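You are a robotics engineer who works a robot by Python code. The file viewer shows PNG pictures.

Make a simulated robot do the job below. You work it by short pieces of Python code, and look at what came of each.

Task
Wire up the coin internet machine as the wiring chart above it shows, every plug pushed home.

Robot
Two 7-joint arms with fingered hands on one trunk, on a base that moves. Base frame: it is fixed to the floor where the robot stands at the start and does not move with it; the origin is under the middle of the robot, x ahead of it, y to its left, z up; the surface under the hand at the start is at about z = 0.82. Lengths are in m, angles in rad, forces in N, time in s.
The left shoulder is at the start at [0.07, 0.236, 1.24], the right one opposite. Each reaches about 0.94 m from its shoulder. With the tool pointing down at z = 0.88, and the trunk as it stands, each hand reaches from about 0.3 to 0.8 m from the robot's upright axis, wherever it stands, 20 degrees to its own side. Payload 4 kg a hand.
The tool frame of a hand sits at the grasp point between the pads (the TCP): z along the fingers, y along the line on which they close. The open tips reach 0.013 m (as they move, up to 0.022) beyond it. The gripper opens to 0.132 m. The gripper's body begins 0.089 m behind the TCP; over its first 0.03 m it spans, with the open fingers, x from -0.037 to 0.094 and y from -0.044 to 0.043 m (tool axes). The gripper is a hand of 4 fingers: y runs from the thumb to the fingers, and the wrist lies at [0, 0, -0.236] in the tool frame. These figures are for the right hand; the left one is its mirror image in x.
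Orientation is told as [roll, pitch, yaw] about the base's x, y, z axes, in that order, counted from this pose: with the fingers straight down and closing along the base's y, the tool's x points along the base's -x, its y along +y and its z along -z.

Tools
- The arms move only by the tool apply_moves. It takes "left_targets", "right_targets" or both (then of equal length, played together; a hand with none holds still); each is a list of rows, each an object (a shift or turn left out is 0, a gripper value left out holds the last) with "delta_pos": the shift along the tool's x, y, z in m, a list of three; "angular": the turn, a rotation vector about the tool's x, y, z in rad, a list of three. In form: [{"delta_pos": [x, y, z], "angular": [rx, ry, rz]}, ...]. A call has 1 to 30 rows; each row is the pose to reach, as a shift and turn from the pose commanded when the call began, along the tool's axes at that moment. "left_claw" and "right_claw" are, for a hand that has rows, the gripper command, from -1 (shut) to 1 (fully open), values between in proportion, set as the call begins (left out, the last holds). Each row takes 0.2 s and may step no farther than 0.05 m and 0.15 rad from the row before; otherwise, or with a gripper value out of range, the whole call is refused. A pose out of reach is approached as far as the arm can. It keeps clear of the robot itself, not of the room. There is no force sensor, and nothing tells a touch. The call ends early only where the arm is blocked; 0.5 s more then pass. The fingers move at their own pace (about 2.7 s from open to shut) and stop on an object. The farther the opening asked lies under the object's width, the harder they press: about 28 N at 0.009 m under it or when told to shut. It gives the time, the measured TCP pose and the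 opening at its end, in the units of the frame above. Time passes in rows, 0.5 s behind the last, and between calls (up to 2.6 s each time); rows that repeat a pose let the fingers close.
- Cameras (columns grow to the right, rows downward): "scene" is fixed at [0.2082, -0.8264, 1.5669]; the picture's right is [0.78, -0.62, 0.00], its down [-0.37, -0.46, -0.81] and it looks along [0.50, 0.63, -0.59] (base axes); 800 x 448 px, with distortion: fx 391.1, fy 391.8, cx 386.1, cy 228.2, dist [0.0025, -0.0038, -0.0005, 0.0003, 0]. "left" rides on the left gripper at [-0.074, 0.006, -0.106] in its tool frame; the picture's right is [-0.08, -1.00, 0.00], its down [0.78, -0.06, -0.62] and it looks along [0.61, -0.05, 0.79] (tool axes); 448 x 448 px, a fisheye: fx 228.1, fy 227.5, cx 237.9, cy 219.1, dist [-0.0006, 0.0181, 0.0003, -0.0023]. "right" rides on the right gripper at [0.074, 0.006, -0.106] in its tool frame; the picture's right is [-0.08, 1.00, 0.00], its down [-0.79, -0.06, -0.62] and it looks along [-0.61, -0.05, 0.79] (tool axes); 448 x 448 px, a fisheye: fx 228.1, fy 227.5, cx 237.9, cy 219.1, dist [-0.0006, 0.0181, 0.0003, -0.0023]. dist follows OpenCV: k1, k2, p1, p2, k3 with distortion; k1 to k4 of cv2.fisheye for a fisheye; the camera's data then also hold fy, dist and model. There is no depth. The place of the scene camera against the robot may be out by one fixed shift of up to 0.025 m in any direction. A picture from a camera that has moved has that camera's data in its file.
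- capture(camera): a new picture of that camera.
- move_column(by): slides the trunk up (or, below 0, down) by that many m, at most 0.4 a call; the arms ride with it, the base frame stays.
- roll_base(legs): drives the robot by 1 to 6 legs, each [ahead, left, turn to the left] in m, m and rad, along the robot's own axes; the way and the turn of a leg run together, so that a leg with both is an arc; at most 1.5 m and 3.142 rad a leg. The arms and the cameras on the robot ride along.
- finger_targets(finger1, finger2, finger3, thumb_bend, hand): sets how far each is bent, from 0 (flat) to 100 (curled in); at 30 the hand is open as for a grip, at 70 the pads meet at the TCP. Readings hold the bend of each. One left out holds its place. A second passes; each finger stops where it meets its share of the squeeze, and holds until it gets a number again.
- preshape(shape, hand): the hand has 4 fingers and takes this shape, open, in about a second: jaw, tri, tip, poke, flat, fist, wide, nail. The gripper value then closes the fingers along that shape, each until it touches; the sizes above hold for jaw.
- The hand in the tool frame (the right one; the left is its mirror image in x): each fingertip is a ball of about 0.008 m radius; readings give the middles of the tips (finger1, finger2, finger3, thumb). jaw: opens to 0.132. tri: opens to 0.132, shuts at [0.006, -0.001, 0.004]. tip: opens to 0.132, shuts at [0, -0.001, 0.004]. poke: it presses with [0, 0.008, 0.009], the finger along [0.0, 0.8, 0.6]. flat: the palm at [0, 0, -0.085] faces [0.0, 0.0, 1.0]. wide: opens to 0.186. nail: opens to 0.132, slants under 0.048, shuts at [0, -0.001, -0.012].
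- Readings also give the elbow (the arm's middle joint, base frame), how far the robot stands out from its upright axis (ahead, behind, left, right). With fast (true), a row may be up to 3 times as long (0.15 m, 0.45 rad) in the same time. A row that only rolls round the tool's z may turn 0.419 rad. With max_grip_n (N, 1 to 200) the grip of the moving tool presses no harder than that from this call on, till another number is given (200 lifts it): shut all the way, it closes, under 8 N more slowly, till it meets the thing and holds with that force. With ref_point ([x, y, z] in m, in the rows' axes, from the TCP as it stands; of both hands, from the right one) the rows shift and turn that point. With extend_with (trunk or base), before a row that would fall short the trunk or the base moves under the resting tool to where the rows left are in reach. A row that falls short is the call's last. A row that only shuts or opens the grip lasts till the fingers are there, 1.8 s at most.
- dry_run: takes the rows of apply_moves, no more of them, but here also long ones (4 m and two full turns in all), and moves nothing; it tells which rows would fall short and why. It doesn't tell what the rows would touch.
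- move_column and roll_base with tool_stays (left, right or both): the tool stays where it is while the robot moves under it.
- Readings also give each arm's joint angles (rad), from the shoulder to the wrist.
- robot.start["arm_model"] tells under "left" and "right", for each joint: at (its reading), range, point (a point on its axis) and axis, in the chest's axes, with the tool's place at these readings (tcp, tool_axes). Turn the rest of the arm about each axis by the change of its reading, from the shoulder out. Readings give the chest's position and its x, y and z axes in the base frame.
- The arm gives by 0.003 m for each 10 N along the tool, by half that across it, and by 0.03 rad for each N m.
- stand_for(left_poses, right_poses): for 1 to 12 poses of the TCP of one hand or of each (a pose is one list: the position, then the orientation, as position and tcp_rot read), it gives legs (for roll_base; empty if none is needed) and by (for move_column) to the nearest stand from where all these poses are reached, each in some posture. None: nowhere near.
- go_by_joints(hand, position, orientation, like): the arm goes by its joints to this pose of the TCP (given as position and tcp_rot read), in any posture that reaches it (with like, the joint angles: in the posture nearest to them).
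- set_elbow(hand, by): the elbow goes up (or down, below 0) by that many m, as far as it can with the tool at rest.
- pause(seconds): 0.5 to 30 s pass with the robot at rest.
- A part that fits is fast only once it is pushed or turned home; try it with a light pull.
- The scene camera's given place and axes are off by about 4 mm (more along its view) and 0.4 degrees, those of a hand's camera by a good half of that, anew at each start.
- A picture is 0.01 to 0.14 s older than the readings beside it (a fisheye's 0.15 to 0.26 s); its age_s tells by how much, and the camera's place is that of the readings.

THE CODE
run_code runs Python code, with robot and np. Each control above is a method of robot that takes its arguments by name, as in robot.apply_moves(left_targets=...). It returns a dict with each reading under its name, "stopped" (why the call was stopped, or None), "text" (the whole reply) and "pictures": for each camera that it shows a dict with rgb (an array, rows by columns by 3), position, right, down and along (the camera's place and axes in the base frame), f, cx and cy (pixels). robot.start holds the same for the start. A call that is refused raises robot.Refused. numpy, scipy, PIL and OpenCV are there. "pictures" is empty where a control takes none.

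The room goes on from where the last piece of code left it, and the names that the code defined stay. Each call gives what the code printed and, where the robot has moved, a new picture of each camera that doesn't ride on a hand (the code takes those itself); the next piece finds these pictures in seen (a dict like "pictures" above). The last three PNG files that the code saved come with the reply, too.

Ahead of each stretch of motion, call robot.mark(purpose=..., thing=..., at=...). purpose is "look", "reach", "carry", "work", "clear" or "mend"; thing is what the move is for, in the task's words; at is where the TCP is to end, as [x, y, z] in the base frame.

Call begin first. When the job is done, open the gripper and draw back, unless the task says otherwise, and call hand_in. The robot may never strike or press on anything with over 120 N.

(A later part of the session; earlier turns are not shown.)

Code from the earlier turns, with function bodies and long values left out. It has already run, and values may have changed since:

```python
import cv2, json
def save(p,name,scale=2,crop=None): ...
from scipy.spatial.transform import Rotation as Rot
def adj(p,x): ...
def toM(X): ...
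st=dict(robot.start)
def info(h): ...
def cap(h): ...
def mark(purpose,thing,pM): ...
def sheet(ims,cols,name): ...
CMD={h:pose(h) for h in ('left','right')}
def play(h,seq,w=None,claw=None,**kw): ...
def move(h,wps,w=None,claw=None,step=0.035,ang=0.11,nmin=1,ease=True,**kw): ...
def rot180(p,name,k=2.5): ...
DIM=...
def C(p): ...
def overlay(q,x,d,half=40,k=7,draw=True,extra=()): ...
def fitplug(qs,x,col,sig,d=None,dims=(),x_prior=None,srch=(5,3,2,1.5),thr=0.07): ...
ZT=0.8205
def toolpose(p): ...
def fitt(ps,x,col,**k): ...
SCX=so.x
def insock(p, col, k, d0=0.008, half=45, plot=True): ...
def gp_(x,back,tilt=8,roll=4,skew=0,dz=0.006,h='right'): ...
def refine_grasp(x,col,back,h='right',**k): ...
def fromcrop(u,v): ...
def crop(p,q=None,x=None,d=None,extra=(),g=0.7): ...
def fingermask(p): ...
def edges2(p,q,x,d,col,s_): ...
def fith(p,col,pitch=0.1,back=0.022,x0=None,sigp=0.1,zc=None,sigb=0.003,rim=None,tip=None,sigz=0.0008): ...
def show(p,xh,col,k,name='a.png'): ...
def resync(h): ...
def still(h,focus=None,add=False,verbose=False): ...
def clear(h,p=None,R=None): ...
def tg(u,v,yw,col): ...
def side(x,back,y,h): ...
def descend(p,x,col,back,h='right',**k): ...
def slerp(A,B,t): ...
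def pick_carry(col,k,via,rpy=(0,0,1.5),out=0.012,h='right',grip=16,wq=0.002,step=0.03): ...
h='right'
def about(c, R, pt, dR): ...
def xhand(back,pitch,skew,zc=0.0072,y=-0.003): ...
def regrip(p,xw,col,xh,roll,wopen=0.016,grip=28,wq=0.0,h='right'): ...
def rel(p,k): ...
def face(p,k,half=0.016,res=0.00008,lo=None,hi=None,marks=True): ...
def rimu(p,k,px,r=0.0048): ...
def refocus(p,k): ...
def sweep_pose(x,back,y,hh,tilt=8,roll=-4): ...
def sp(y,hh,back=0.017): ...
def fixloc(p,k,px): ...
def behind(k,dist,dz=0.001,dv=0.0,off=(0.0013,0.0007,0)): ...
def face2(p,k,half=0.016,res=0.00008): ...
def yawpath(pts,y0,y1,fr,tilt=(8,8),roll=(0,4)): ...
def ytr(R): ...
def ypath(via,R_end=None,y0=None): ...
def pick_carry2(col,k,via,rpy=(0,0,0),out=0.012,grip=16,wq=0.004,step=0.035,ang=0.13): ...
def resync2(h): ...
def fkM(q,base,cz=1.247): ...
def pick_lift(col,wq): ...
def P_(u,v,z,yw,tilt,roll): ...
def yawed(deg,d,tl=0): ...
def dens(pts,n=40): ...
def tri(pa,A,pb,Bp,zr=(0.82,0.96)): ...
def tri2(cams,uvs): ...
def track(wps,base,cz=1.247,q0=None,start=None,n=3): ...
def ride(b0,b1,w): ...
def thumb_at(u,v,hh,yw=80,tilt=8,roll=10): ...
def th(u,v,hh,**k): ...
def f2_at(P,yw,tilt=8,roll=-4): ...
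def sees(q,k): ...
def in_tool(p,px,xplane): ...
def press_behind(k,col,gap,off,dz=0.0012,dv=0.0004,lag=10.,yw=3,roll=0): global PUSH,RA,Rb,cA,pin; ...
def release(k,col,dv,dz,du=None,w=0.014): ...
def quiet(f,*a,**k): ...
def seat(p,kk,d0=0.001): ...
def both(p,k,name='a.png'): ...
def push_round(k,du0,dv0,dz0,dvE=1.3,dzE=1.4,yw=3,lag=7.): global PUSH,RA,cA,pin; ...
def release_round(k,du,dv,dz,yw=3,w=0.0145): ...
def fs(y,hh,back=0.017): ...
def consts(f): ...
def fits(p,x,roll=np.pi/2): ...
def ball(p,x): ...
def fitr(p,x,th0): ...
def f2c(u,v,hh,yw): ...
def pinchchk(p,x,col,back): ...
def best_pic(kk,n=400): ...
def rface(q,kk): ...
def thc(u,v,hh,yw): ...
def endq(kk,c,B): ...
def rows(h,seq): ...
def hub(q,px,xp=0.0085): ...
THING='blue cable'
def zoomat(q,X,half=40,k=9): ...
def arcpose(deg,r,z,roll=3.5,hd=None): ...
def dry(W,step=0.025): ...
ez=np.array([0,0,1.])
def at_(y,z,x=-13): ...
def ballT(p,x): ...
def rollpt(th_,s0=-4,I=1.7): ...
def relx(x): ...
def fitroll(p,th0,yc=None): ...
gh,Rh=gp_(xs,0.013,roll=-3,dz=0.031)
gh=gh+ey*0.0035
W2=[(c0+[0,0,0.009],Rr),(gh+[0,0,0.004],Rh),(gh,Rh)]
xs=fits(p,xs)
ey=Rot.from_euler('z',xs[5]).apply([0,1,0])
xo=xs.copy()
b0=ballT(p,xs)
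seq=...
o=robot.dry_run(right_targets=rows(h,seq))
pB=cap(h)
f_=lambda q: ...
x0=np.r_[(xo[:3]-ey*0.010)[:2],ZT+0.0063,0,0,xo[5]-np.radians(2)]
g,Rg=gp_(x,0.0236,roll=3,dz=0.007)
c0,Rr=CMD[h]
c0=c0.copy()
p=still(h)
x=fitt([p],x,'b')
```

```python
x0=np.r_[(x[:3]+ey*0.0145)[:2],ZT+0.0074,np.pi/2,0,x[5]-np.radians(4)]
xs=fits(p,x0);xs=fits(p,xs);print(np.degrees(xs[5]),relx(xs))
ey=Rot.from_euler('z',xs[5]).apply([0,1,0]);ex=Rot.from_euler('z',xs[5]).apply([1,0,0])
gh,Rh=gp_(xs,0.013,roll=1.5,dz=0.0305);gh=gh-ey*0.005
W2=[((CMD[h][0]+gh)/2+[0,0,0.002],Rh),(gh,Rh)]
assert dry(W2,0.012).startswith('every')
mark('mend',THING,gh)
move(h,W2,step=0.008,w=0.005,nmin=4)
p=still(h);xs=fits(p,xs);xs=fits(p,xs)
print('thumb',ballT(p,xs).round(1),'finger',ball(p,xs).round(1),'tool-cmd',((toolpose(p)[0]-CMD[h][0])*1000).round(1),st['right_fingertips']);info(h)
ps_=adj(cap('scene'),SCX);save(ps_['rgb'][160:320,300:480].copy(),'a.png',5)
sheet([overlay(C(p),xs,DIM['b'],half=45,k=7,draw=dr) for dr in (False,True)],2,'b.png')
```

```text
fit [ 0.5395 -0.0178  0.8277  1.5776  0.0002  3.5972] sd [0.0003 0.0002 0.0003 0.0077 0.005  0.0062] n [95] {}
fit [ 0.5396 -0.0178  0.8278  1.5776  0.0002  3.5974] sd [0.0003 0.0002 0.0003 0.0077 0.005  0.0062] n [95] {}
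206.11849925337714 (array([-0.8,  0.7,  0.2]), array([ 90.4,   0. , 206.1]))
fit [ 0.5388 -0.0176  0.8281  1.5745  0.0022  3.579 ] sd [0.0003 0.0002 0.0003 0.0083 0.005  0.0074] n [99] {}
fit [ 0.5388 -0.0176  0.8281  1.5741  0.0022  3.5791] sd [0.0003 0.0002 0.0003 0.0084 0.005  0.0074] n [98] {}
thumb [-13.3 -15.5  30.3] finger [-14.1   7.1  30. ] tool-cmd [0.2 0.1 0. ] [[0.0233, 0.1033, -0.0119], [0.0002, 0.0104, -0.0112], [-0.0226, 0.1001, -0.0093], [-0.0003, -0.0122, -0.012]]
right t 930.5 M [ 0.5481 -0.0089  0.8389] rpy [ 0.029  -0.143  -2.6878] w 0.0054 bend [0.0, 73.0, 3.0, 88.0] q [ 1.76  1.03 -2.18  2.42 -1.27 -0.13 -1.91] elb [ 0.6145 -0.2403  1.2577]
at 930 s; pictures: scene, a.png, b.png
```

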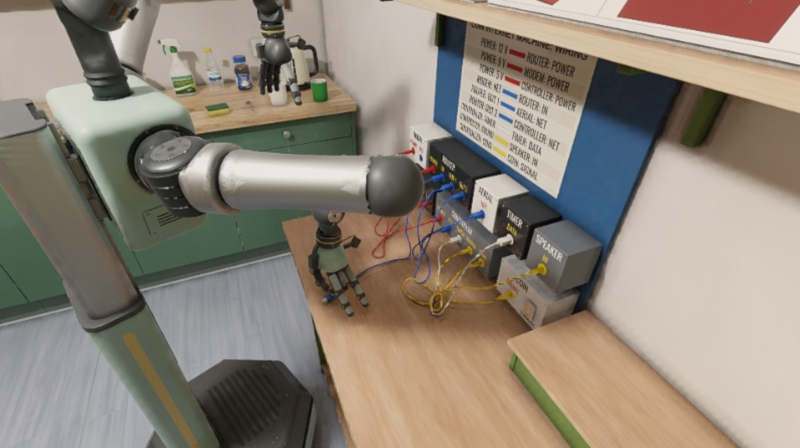

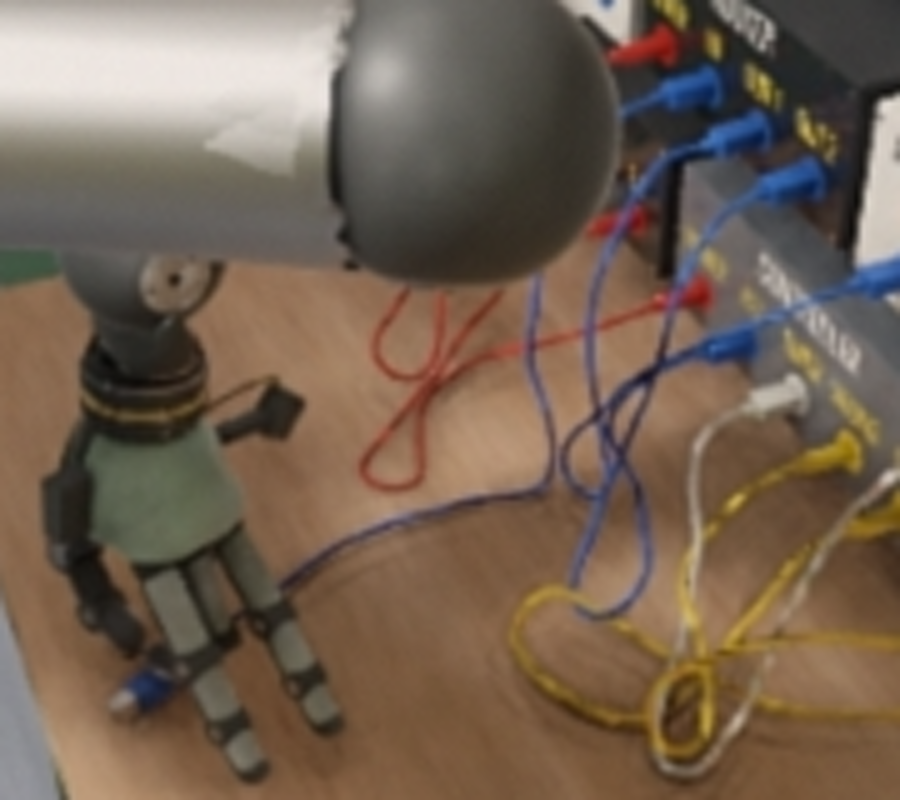

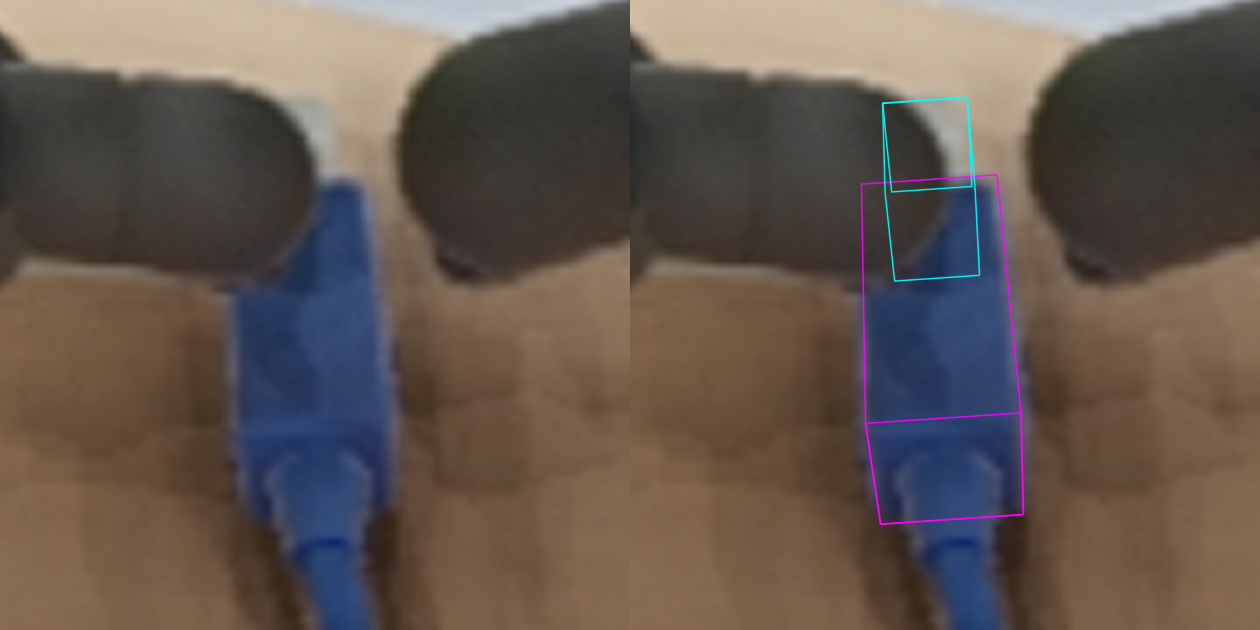

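```python
ey=Rot.from_euler('z',xs[5]).apply([0,1,0]);ex=Rot.from_euler('z',xs[5]).apply([1,0,0]);xo=xs.copy()
b0=ball(p,xs);b0[2]=30.6;c0,Rr=CMD[h];c0=c0.copy()
seq=[at_(*a) for a in [(5,26),(4.8,21.4),(5.8,21.4),(8.8,21.8),(12.3,21.6),(15.8,22),(19.5,23.8),(23.5,24.4),(27.5,23.9),(30.3,21.9)]]
o=robot.dry_run(right_targets=rows(h,seq));assert o['text'].startswith('every')
mark('mend',THING,seq[-1][0]);play(h,seq)
pB=cap(h);p=still(h)
print('thumb',ballT(p,xo).round(1),'finger',ball(p,xo).round(1),'tool-cmd',((toolpose(p)[0]-CMD[h][0])*1000).round(1),st['right_fingertips'])
ps_=adj(cap('scene'),SCX);save(ps_['rgb'][160:320,300:480].copy(),'a.png',5)
f_=lambda q:cv2.resize(np.ascontiguousarray(q['rgb'][::-1,::-1][205:320,170:285]),None,fx=6,fy=6,interpolation=cv2.INTER_CUBIC)
sheet([f_(pB),f_(p)],2,'b.png')
```

```text
thumb [-12.7   7.3  22.5] finger [-12.5  30.4  22. ] tool-cmd [0.1 0.7 0.5] [[0.0233, 0.1033, -0.0119], [-0.0005, 0.011, -0.0113], [-0.0226, 0.1001, -0.0093], [0.0, -0.012, -0.0125]]
at 933 s; pictures: scene, a.png, b.png
```

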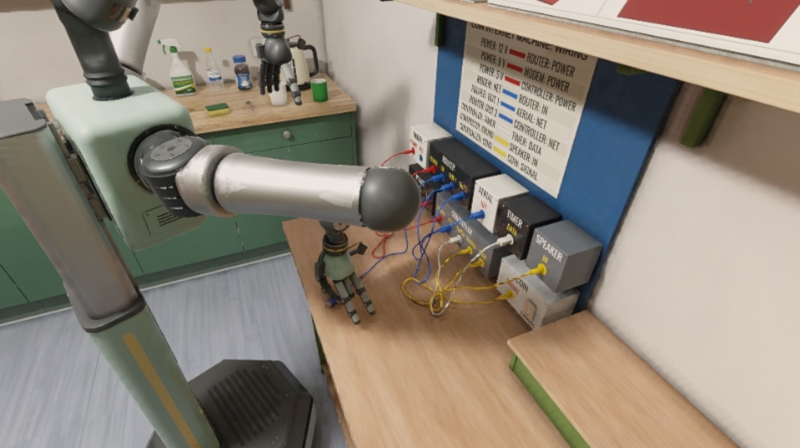

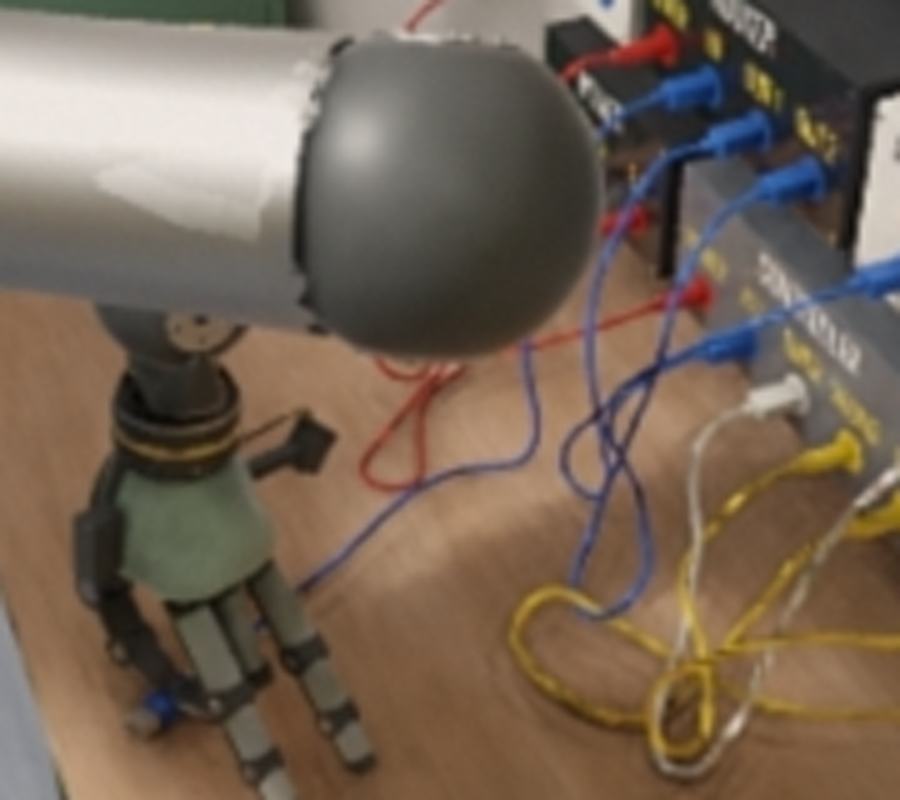

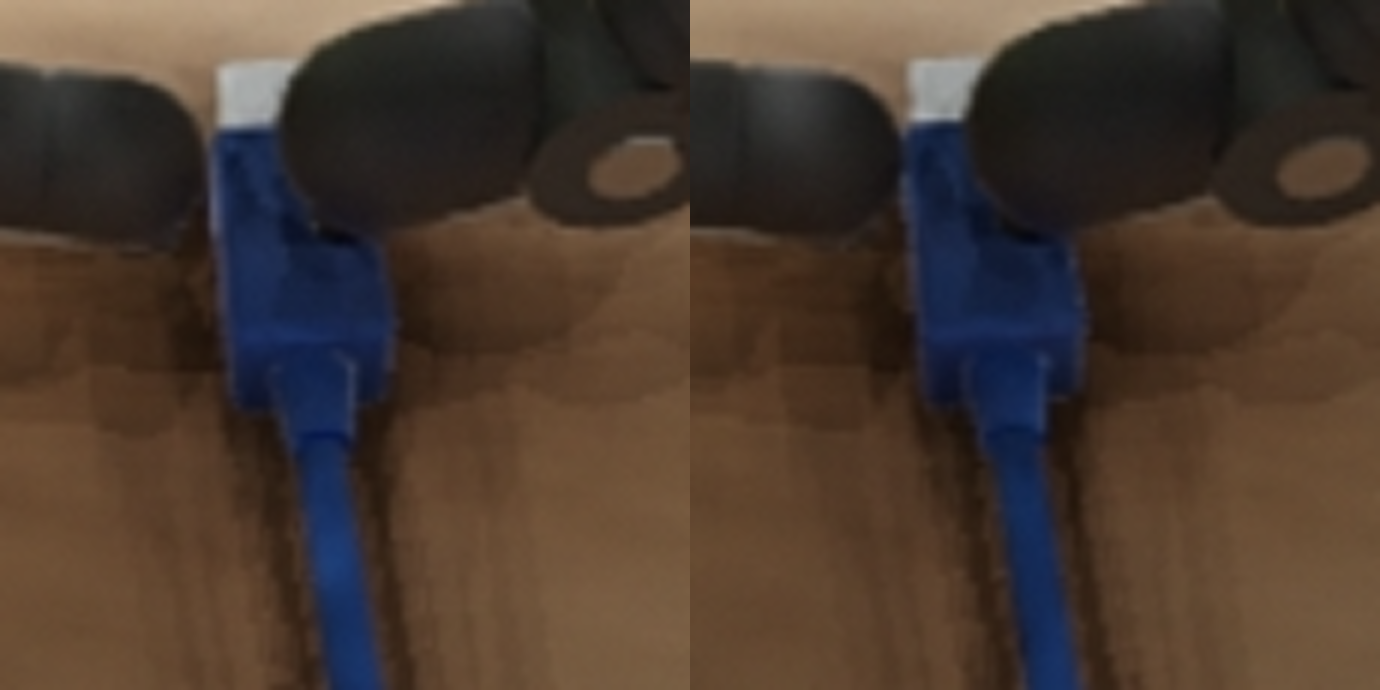

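```python
c0,Rr=CMD[h];c0=c0.copy()
x0=np.r_[(xo[:3]+ey*0.012)[:2],ZT+0.0063,0,0,xo[5]]
x=fitt([p],x0,'b');x=fitt([p],x,'b');print(relx(x),ballT(p,x).round(1),ball(p,x).round(1))
mark('reach',THING,gp_(x,0.0236,roll=3,dz=0.007)[0])
play(h,[(c0+[0,0,0.0015],Rr),(c0+[0,0,0.003],Rr)])
pB=p;p=still(h)
sheet([f_(pB),f_(p)],2,'b.png')
ps_=adj(cap('scene'),SCX);save(ps_['rgb'][160:320,300:480].copy(),'a.png',5)
```

```text
fit [ 0.5452 -0.0305  0.8266  0.0089  0.0019  3.601 ] sd [0.0002 0.0001 0.0003 0.0075 0.0049 0.0056] n [97] {}
fit [ 0.5452 -0.0305  0.8267  0.0089  0.0019  3.6011] sd [0.0002 0.0001 0.0003 0.0076 0.0049 0.0056] n [97] {}
(array([-0.4, 14.4, -1.5]), array([  0.5,   0.1, 206.3])) [-12.5  -6.8  22.5] [-11.7  16.3  22. ]
at 934 s; pictures: scene, b.png, a.png
```

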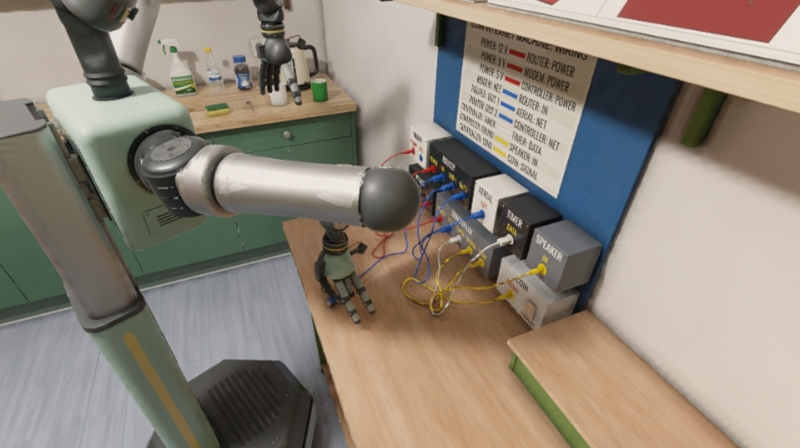

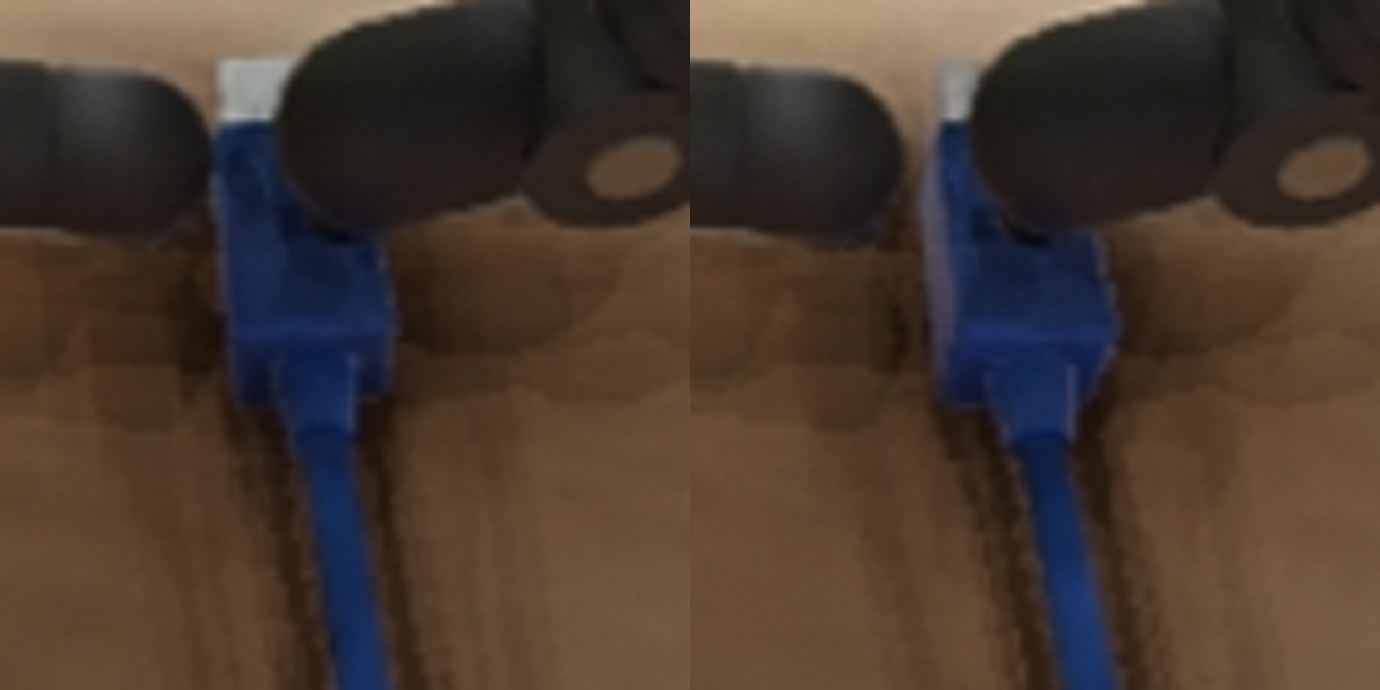

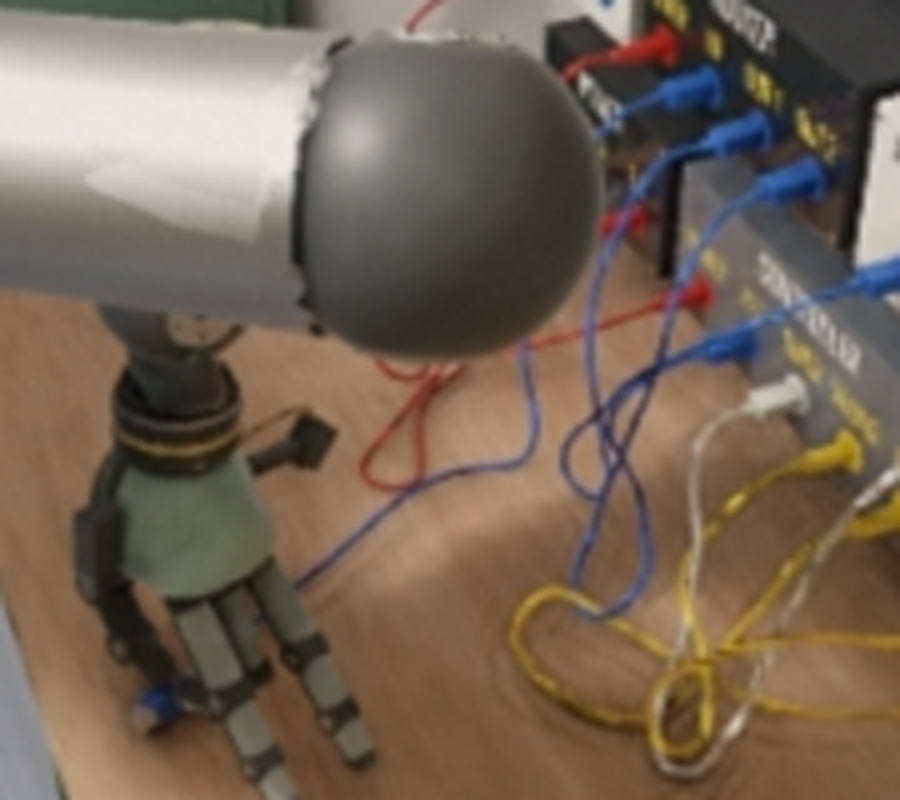

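```python
xflat=x.copy();ey=Rot.from_euler('z',x[5]).apply([0,1,0]);ex=Rot.from_euler('z',x[5]).apply([1,0,0])
def fitd(p,dl,yc=None,zs=0.0008):
    t=np.radians(dl);yc=-7.1+7.1*np.cos(t)-6*np.sin(t) if yc is None else yc;zc=0.0071*abs(np.sin(t))+0.006*np.cos(t)
    x0=np.r_[(xflat[:3]+ey*yc/1000)[:2],ZT+zc+0.0003,t,0,xflat[5]]
    for _ in range(2):x0,*r_=quiet(fitplug,[C(p)],x0,'b',[.003,.003,zs,0.3,.02,.1],x_prior=x0)
    return x0
def relf(x): return (Rot.from_euler('z',-xflat[5]).apply(x[:3]-np.r_[xflat[:2],ZT])*1000).round(1),np.degrees(x[3:]).round(1)
for q,dl in ((pB,0),(p,15)):
    for zs in (0.0005,0.004):
        xd=fitd(q,dl,zs=zs);print(relf(xd))
    print('  thumb',ballT(q,xflat).round(1),'finger',ball(q,xflat).round(1),((toolpose(q)[0]-CMD[h][0])*1000).round(1))
xd=fitd(p,15)
q=C(p);tp,tR=toolpose(p)
def cir_(f,r=0.008):
    d_=f-toM(q['position']);d_/=np.linalg.norm(d_);a_=np.cross(d_,ez);a_/=np.linalg.norm(a_);b_=np.cross(d_,a_)
    return f+r*(np.cos(np.linspace(0,6.3,30))[:,None]*a_+np.sin(np.linspace(0,6.3,30))[:,None]*b_)
T_=np.array(st['right_fingertips']);print(T_)
sheet([overlay(q,xd,DIM['b'],half=35,k=10,draw=dr,extra=[cir_(tp+tR@T_[1]),cir_(tp+tR@T_[3])] if dr else []) for dr in (False,True)],2,'b.png')
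```

```text
(array([ 0.1, -0.1,  5.5]), array([  1.3,   2. , 206.2]))
(array([ 0.9, -0.1,  4.6]), array([  2. ,   1.4, 206.4]))
  thumb [-13.   -7.4  21.8] finger [-11.7  16.3  22. ] [ 0.1  0.7 -2.5]
(array([ 0.6, -1.8,  6.7]), array([ 13.1,   1. , 205.9]))
(array([ 1.8, -1.9,  5.2]), array([ 14.6,   0.5, 206.4]))
  thumb [-12.7  -6.9  24.3] finger [-11.5  16.8  24.6] [0.1 0.1 0.1]
[[ 0.0233  0.1033 -0.0119]
 [-0.0005  0.011  -0.0113]
 [-0.0226  0.1001 -0.0093]
 [ 0.0006 -0.0127 -0.0119]]
at 934 s; pictures: b.png
```

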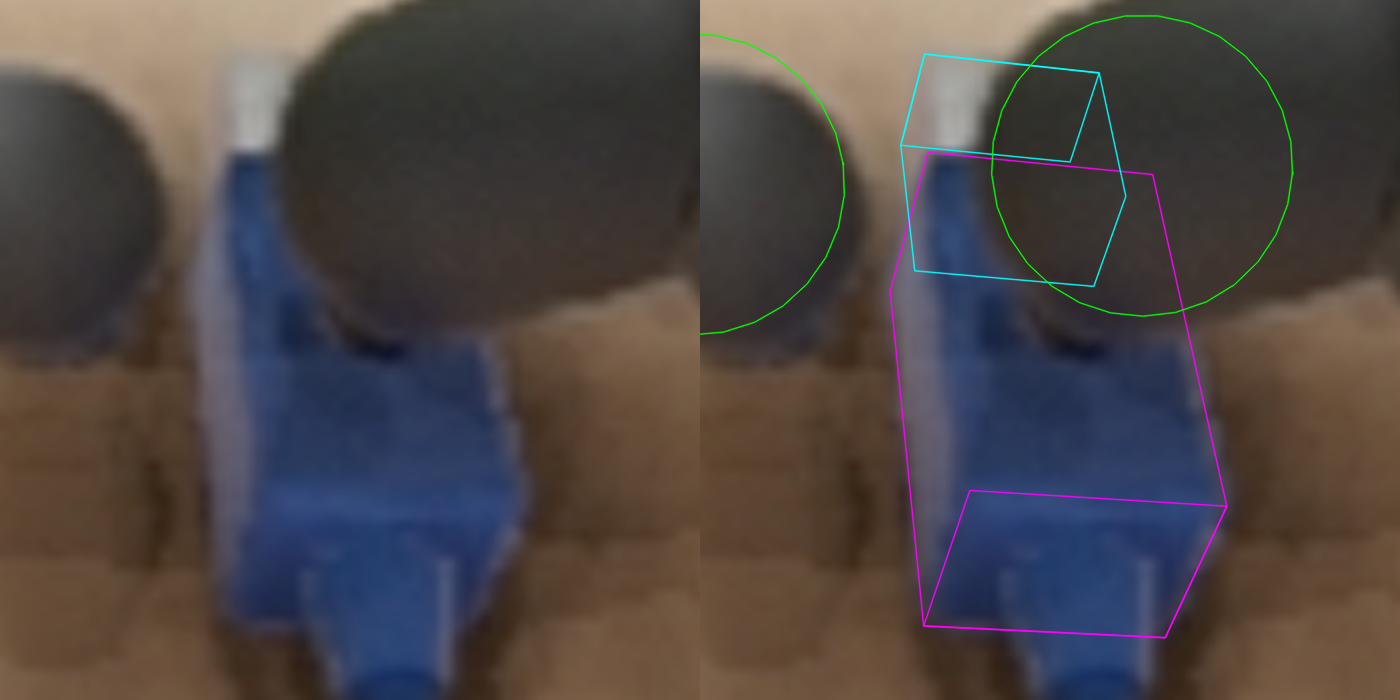

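```python
c0,Rr=CMD[h];c0=c0.copy()
def d3(dx,dy,dz,roll=0.,piv=None):
    R=Rot.from_rotvec(ex*np.radians(roll)).as_matrix();piv=c0+Rr@np.array([0,0,-0.003]) if piv is None else piv
    return (piv+R@(c0-piv)+(ex*dx+ey*dy+ez*dz)/1000,R@Rr)
seq=[d3(-1,0,-0.3),d3(-4,-0.3,-0.5),d3(-7,-0.8,-0.6),d3(-9.5,-1.5,-0.7)]
mark('mend',THING,seq[-1][0]);play(h,seq,w=0.0005,max_grip_n=3)
p=still(h)
def look_(p,dl,yc=None):
    global xd
    xd=fitd(p,dl,yc);q=C(p);tp,tR=toolpose(p);T_=np.array(st['right_fingertips'])
    print('plug',relf(xd),'thumb',ballT(p,xflat).round(1),'finger',ball(p,xflat).round(1),'tool-cmd',((tp-CMD[h][0])*1000).round(1),'w',st[h+'_grip_width'],st[h+'_bend'])
    sheet([overlay(q,xd,DIM['b'],half=35,k=10,draw=dr) for dr in (False,True)],2,'b.png')
look_(p,8);rot180(p,'a.png',2)
```

```text
plug (array([ 0.2, -1.3,  6.5]), array([  5.5,   0.5, 204.7])) thumb [-22.7  -2.6  24.4] finger [-22.1  10.8  23.7] tool-cmd [ 0.8 -0.1  0.1] w 0.0001 [13.0, 75.0, 13.0, 88.0]
at 936 s; pictures: scene, b.png, a.png
```

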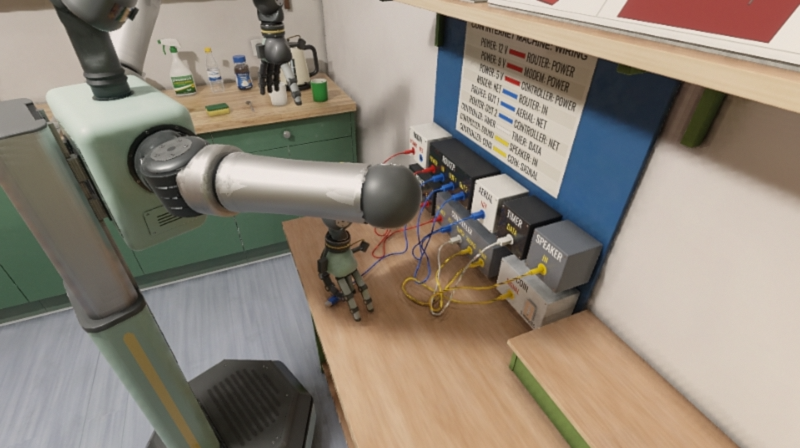

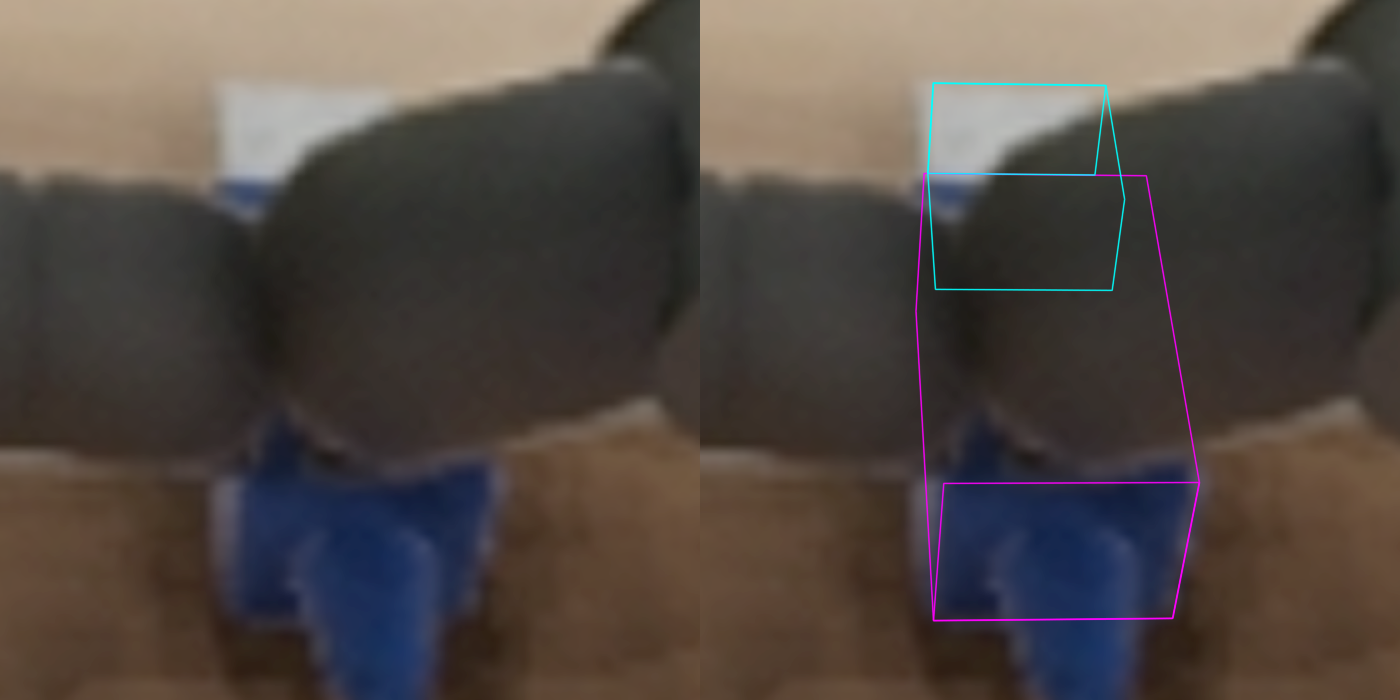

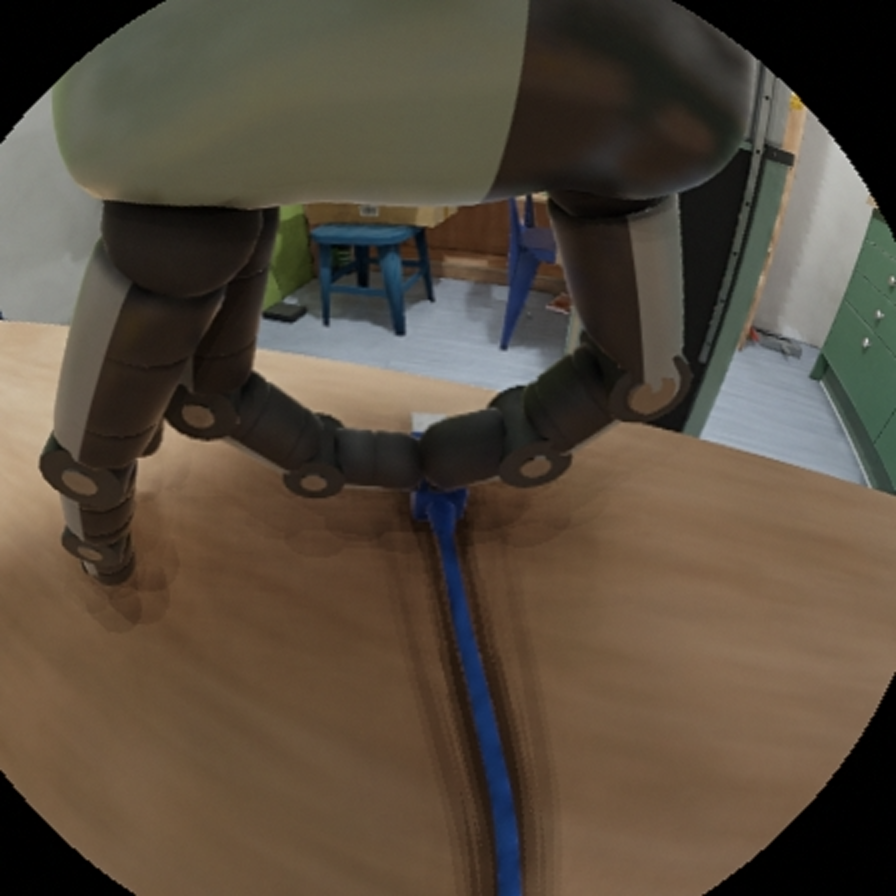

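```python
c0,Rr=CMD[h];c0=c0.copy()
seq=[d3(0,-0.6,-0.6),d3(0,-3,-0.7),d3(0,-6,-0.7),d3(0,-8.5,-0.7)]
mark('mend',THING,seq[-1][0]);play(h,seq)
p=still(h);look_(p,10,-2.5)
```

```text
plug (array([-1. ,  1.1,  7. ]), array([  5.6,   0.5, 209.5])) thumb [-23.  -11.8  22.7] finger [-22.4   1.6  22. ] tool-cmd [ 0.8  0.7 -0.9] w 0.0001 [13.0, 75.0, 14.0, 88.0]
at 938 s; pictures: scene, b.png
```

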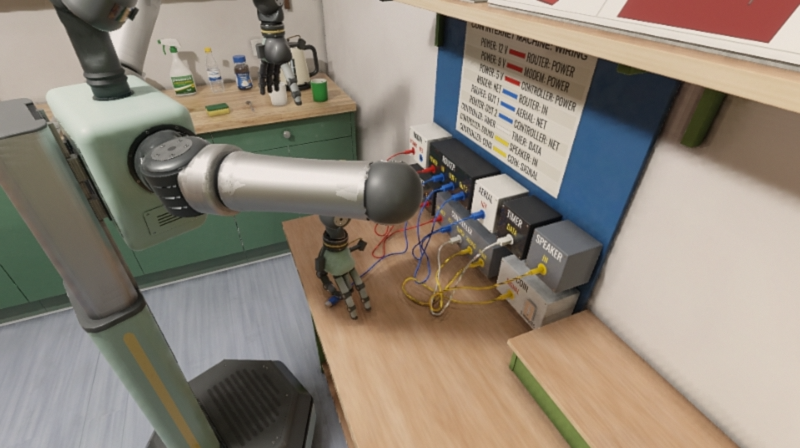

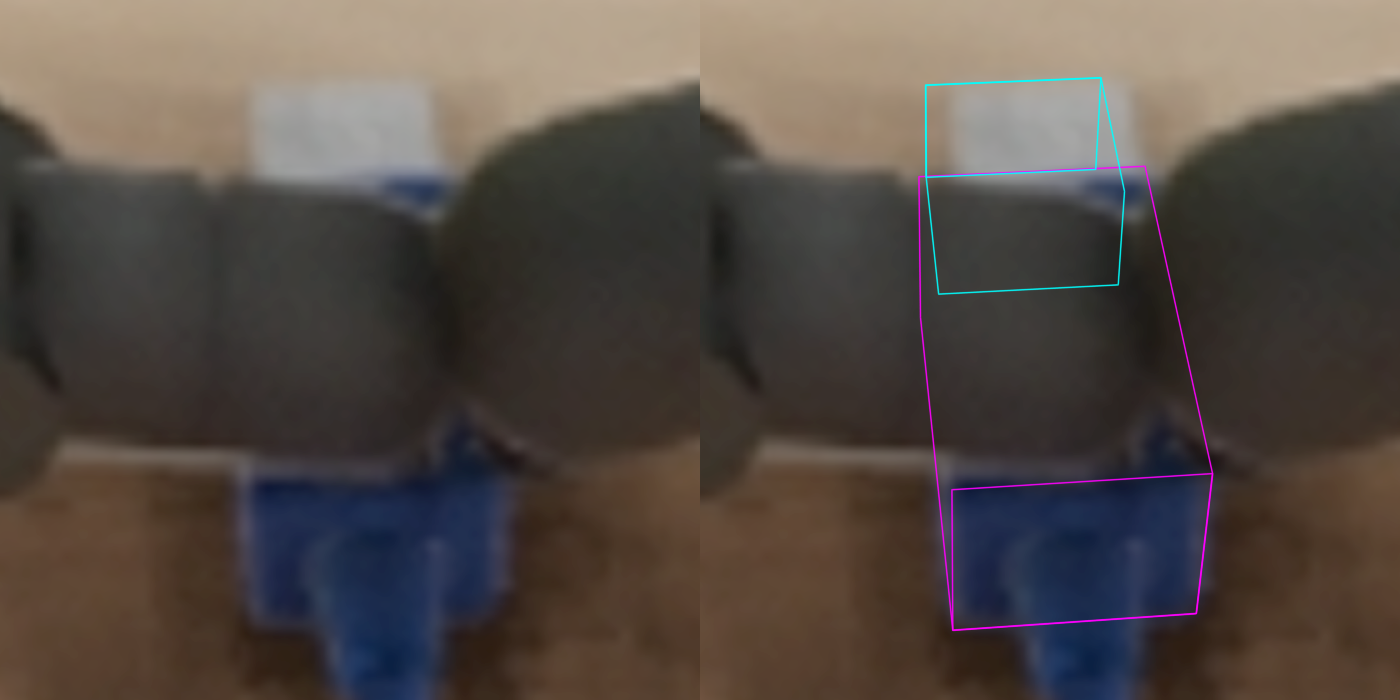

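```python
c0,Rr=CMD[h];c0=c0.copy()
seq=[d3(0,-1.0,0.9),d3(0,-1.8,1.0,2),d3(0,-1.8,0.8,5)]
mark('mend',THING,seq[-1][0]);play(h,seq,w=0.008)
p=still(h);look_(p,5,-1)
```

```text
plug (array([ 1.7, -2.1,  6.7]), array([ 17.6,  -0.8, 206.6])) thumb [-23.1 -21.5  24.5] finger [-22.5   5.   25.2] tool-cmd [0.8 0.8 0.9] w 0.0081 [0.0, 73.0, 0.0, 90.0]
at 939 s; pictures: scene, b.png
```

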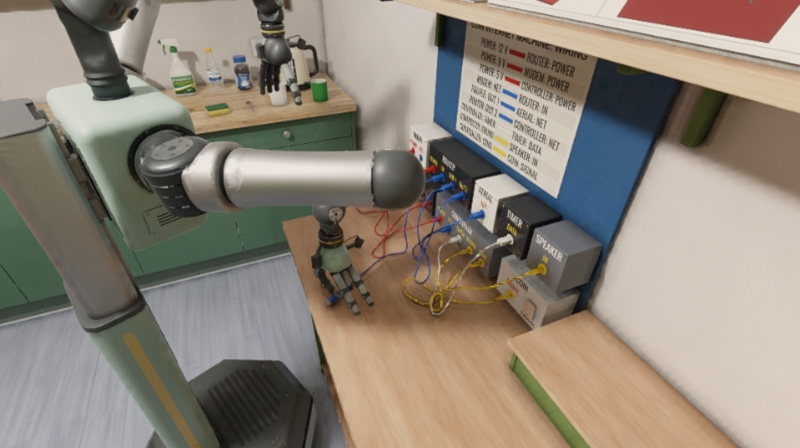

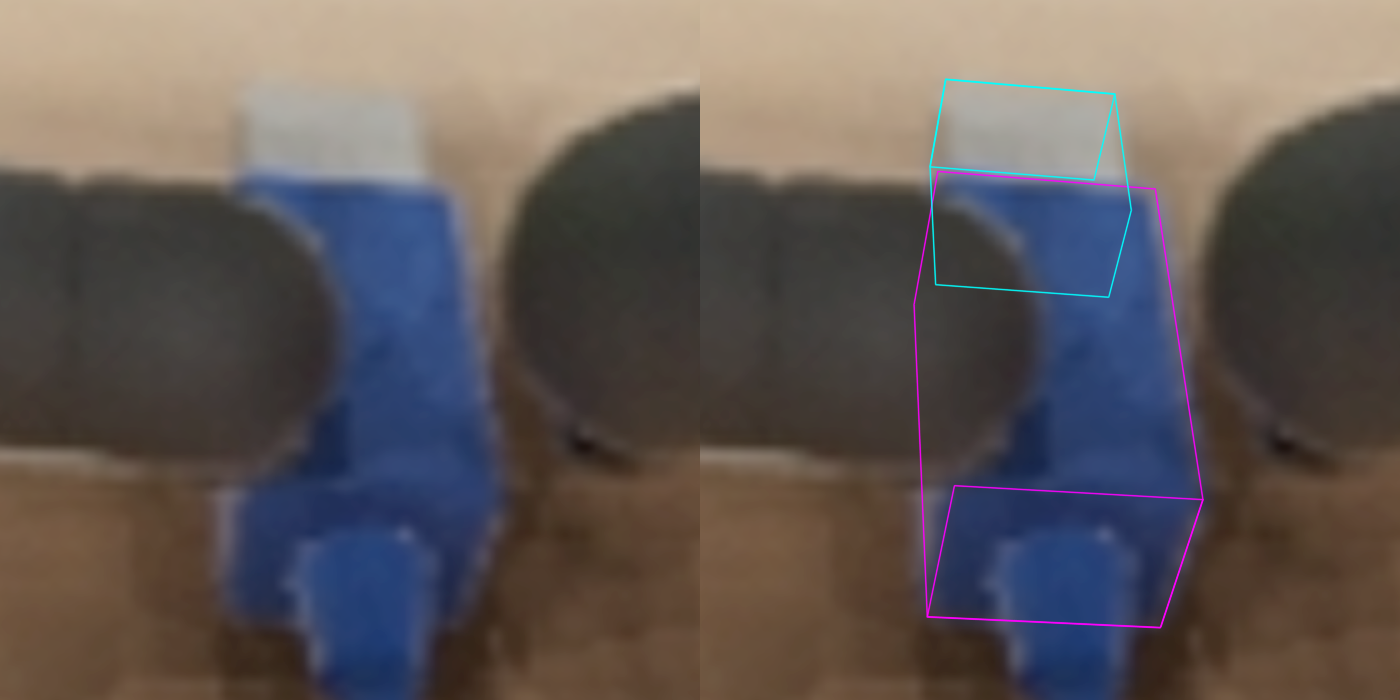

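```python
c0,Rr=CMD[h];c0=c0.copy()
pv=c0+Rr@np.array([0,0.009,-0.003])
seq=[d3(0,0.5,-1.2,1.5,pv),d3(0,1.5,-2.4,3.5,pv)]
mark('mend',THING,seq[-1][0]);play(h,seq)
p=still(h);look_(p,5,-1)
```

```text
plug (array([-0.8, -0.2,  6.7]), array([  5.6,   2.6, 206.8])) thumb [-22.1 -20.1  19.7] finger [-21.4   6.3  22. ] tool-cmd [-0.1  0.1  0. ] w 0.0081 [0.0, 73.0, 0.0, 90.0]
at 941 s; pictures: scene, b.png
```

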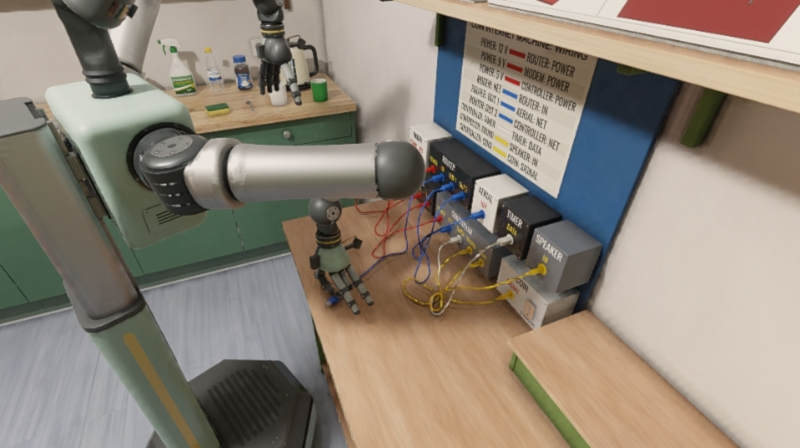

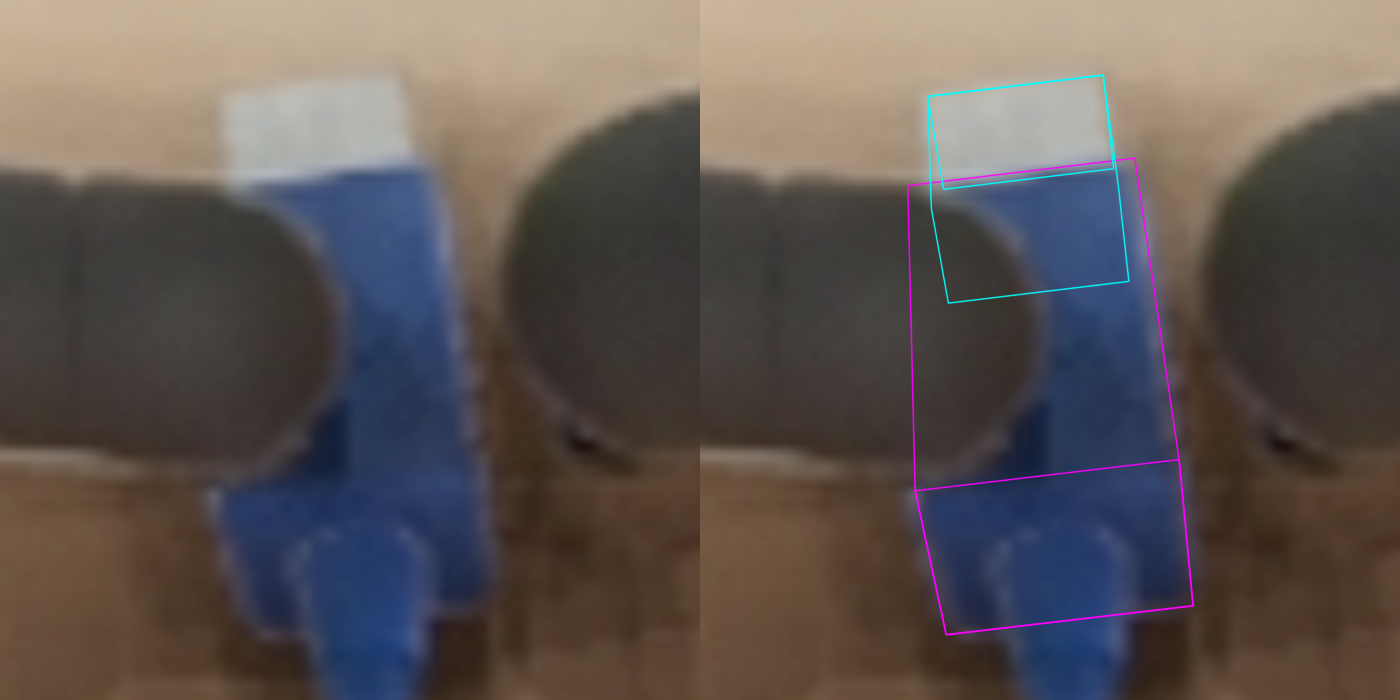

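```python
c0,Rr=CMD[h];c0=c0.copy()
seq=[d3(-0.3,2,0),d3(-0.6,4.2,0),d3(-0.8,4.6,-1.2)]
mark('reach',THING,c0+ey*0.008-ez*0.011);play(h,seq)
p=still(h);look_(p,5,-0.5)
```

```text
plug (array([1.2, 0.5, 5.2]), array([  1.9,   1.2, 206.5])) thumb [-22.3 -15.5  19.1] finger [-21.7  10.9  21.4] tool-cmd [-0.6 -0.2  0.6] w 0.0084 [0.0, 73.0, 0.0, 89.0]
at 942 s; pictures: scene, b.png
```

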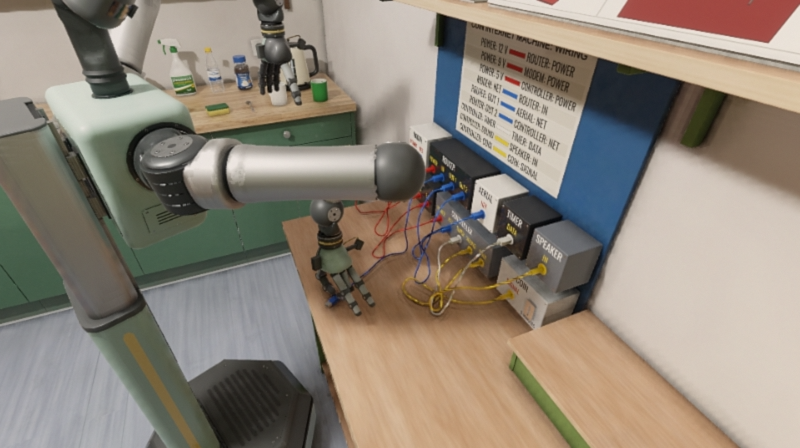

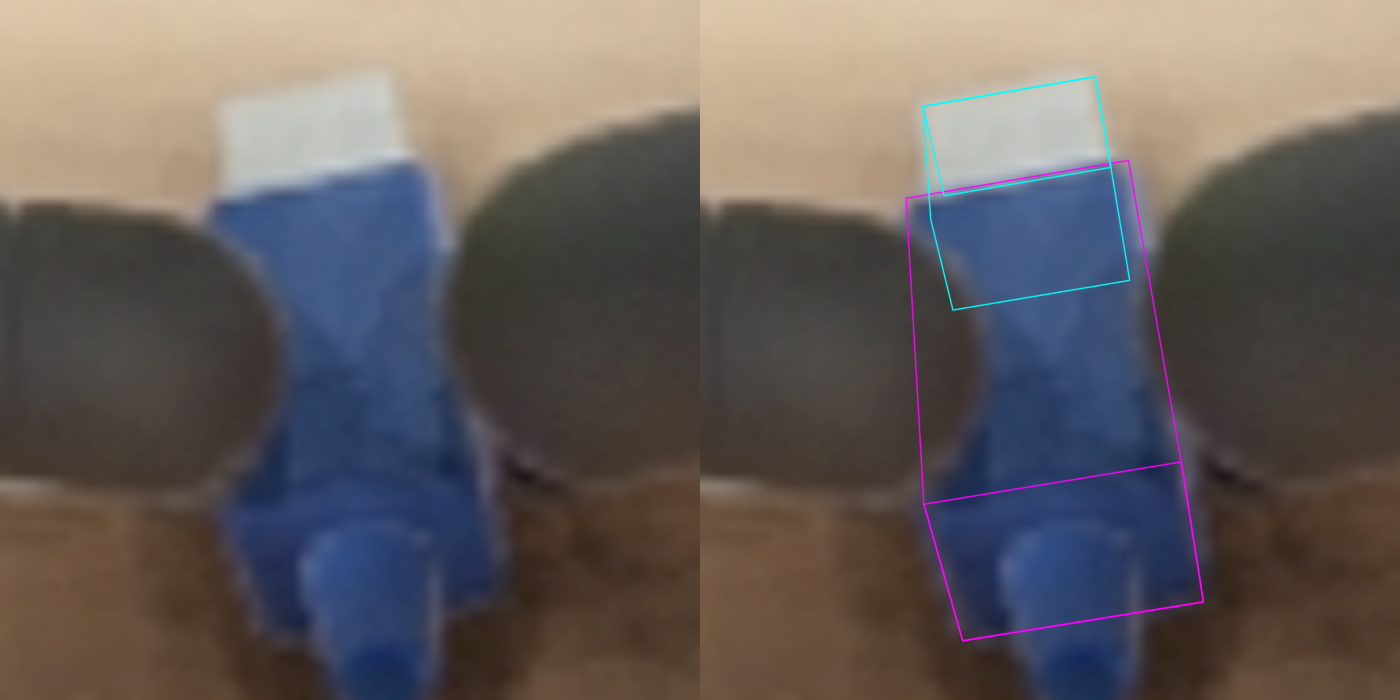

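```python
c0,Rr=CMD[h];c0=c0.copy()
seq=[d3(0,1.6,-0.2),d3(0,2.0,-2),d3(0,2.0,-3.6)]
play(h,seq,w=0.0118)
p=still(h);look_(p,3,0.5)
```

```text
plug (array([3.4, 5. , 6.6]), array([ 28.5,  -2.9, 209.2])) thumb [-21.9 -13.5  15.5] finger [-21.8  16.6  18. ] tool-cmd [ 0.4 -0.5  0.8] w 0.0122 [0.0, 71.0, 0.0, 56.0]
at 944 s; pictures: scene, b.png
```

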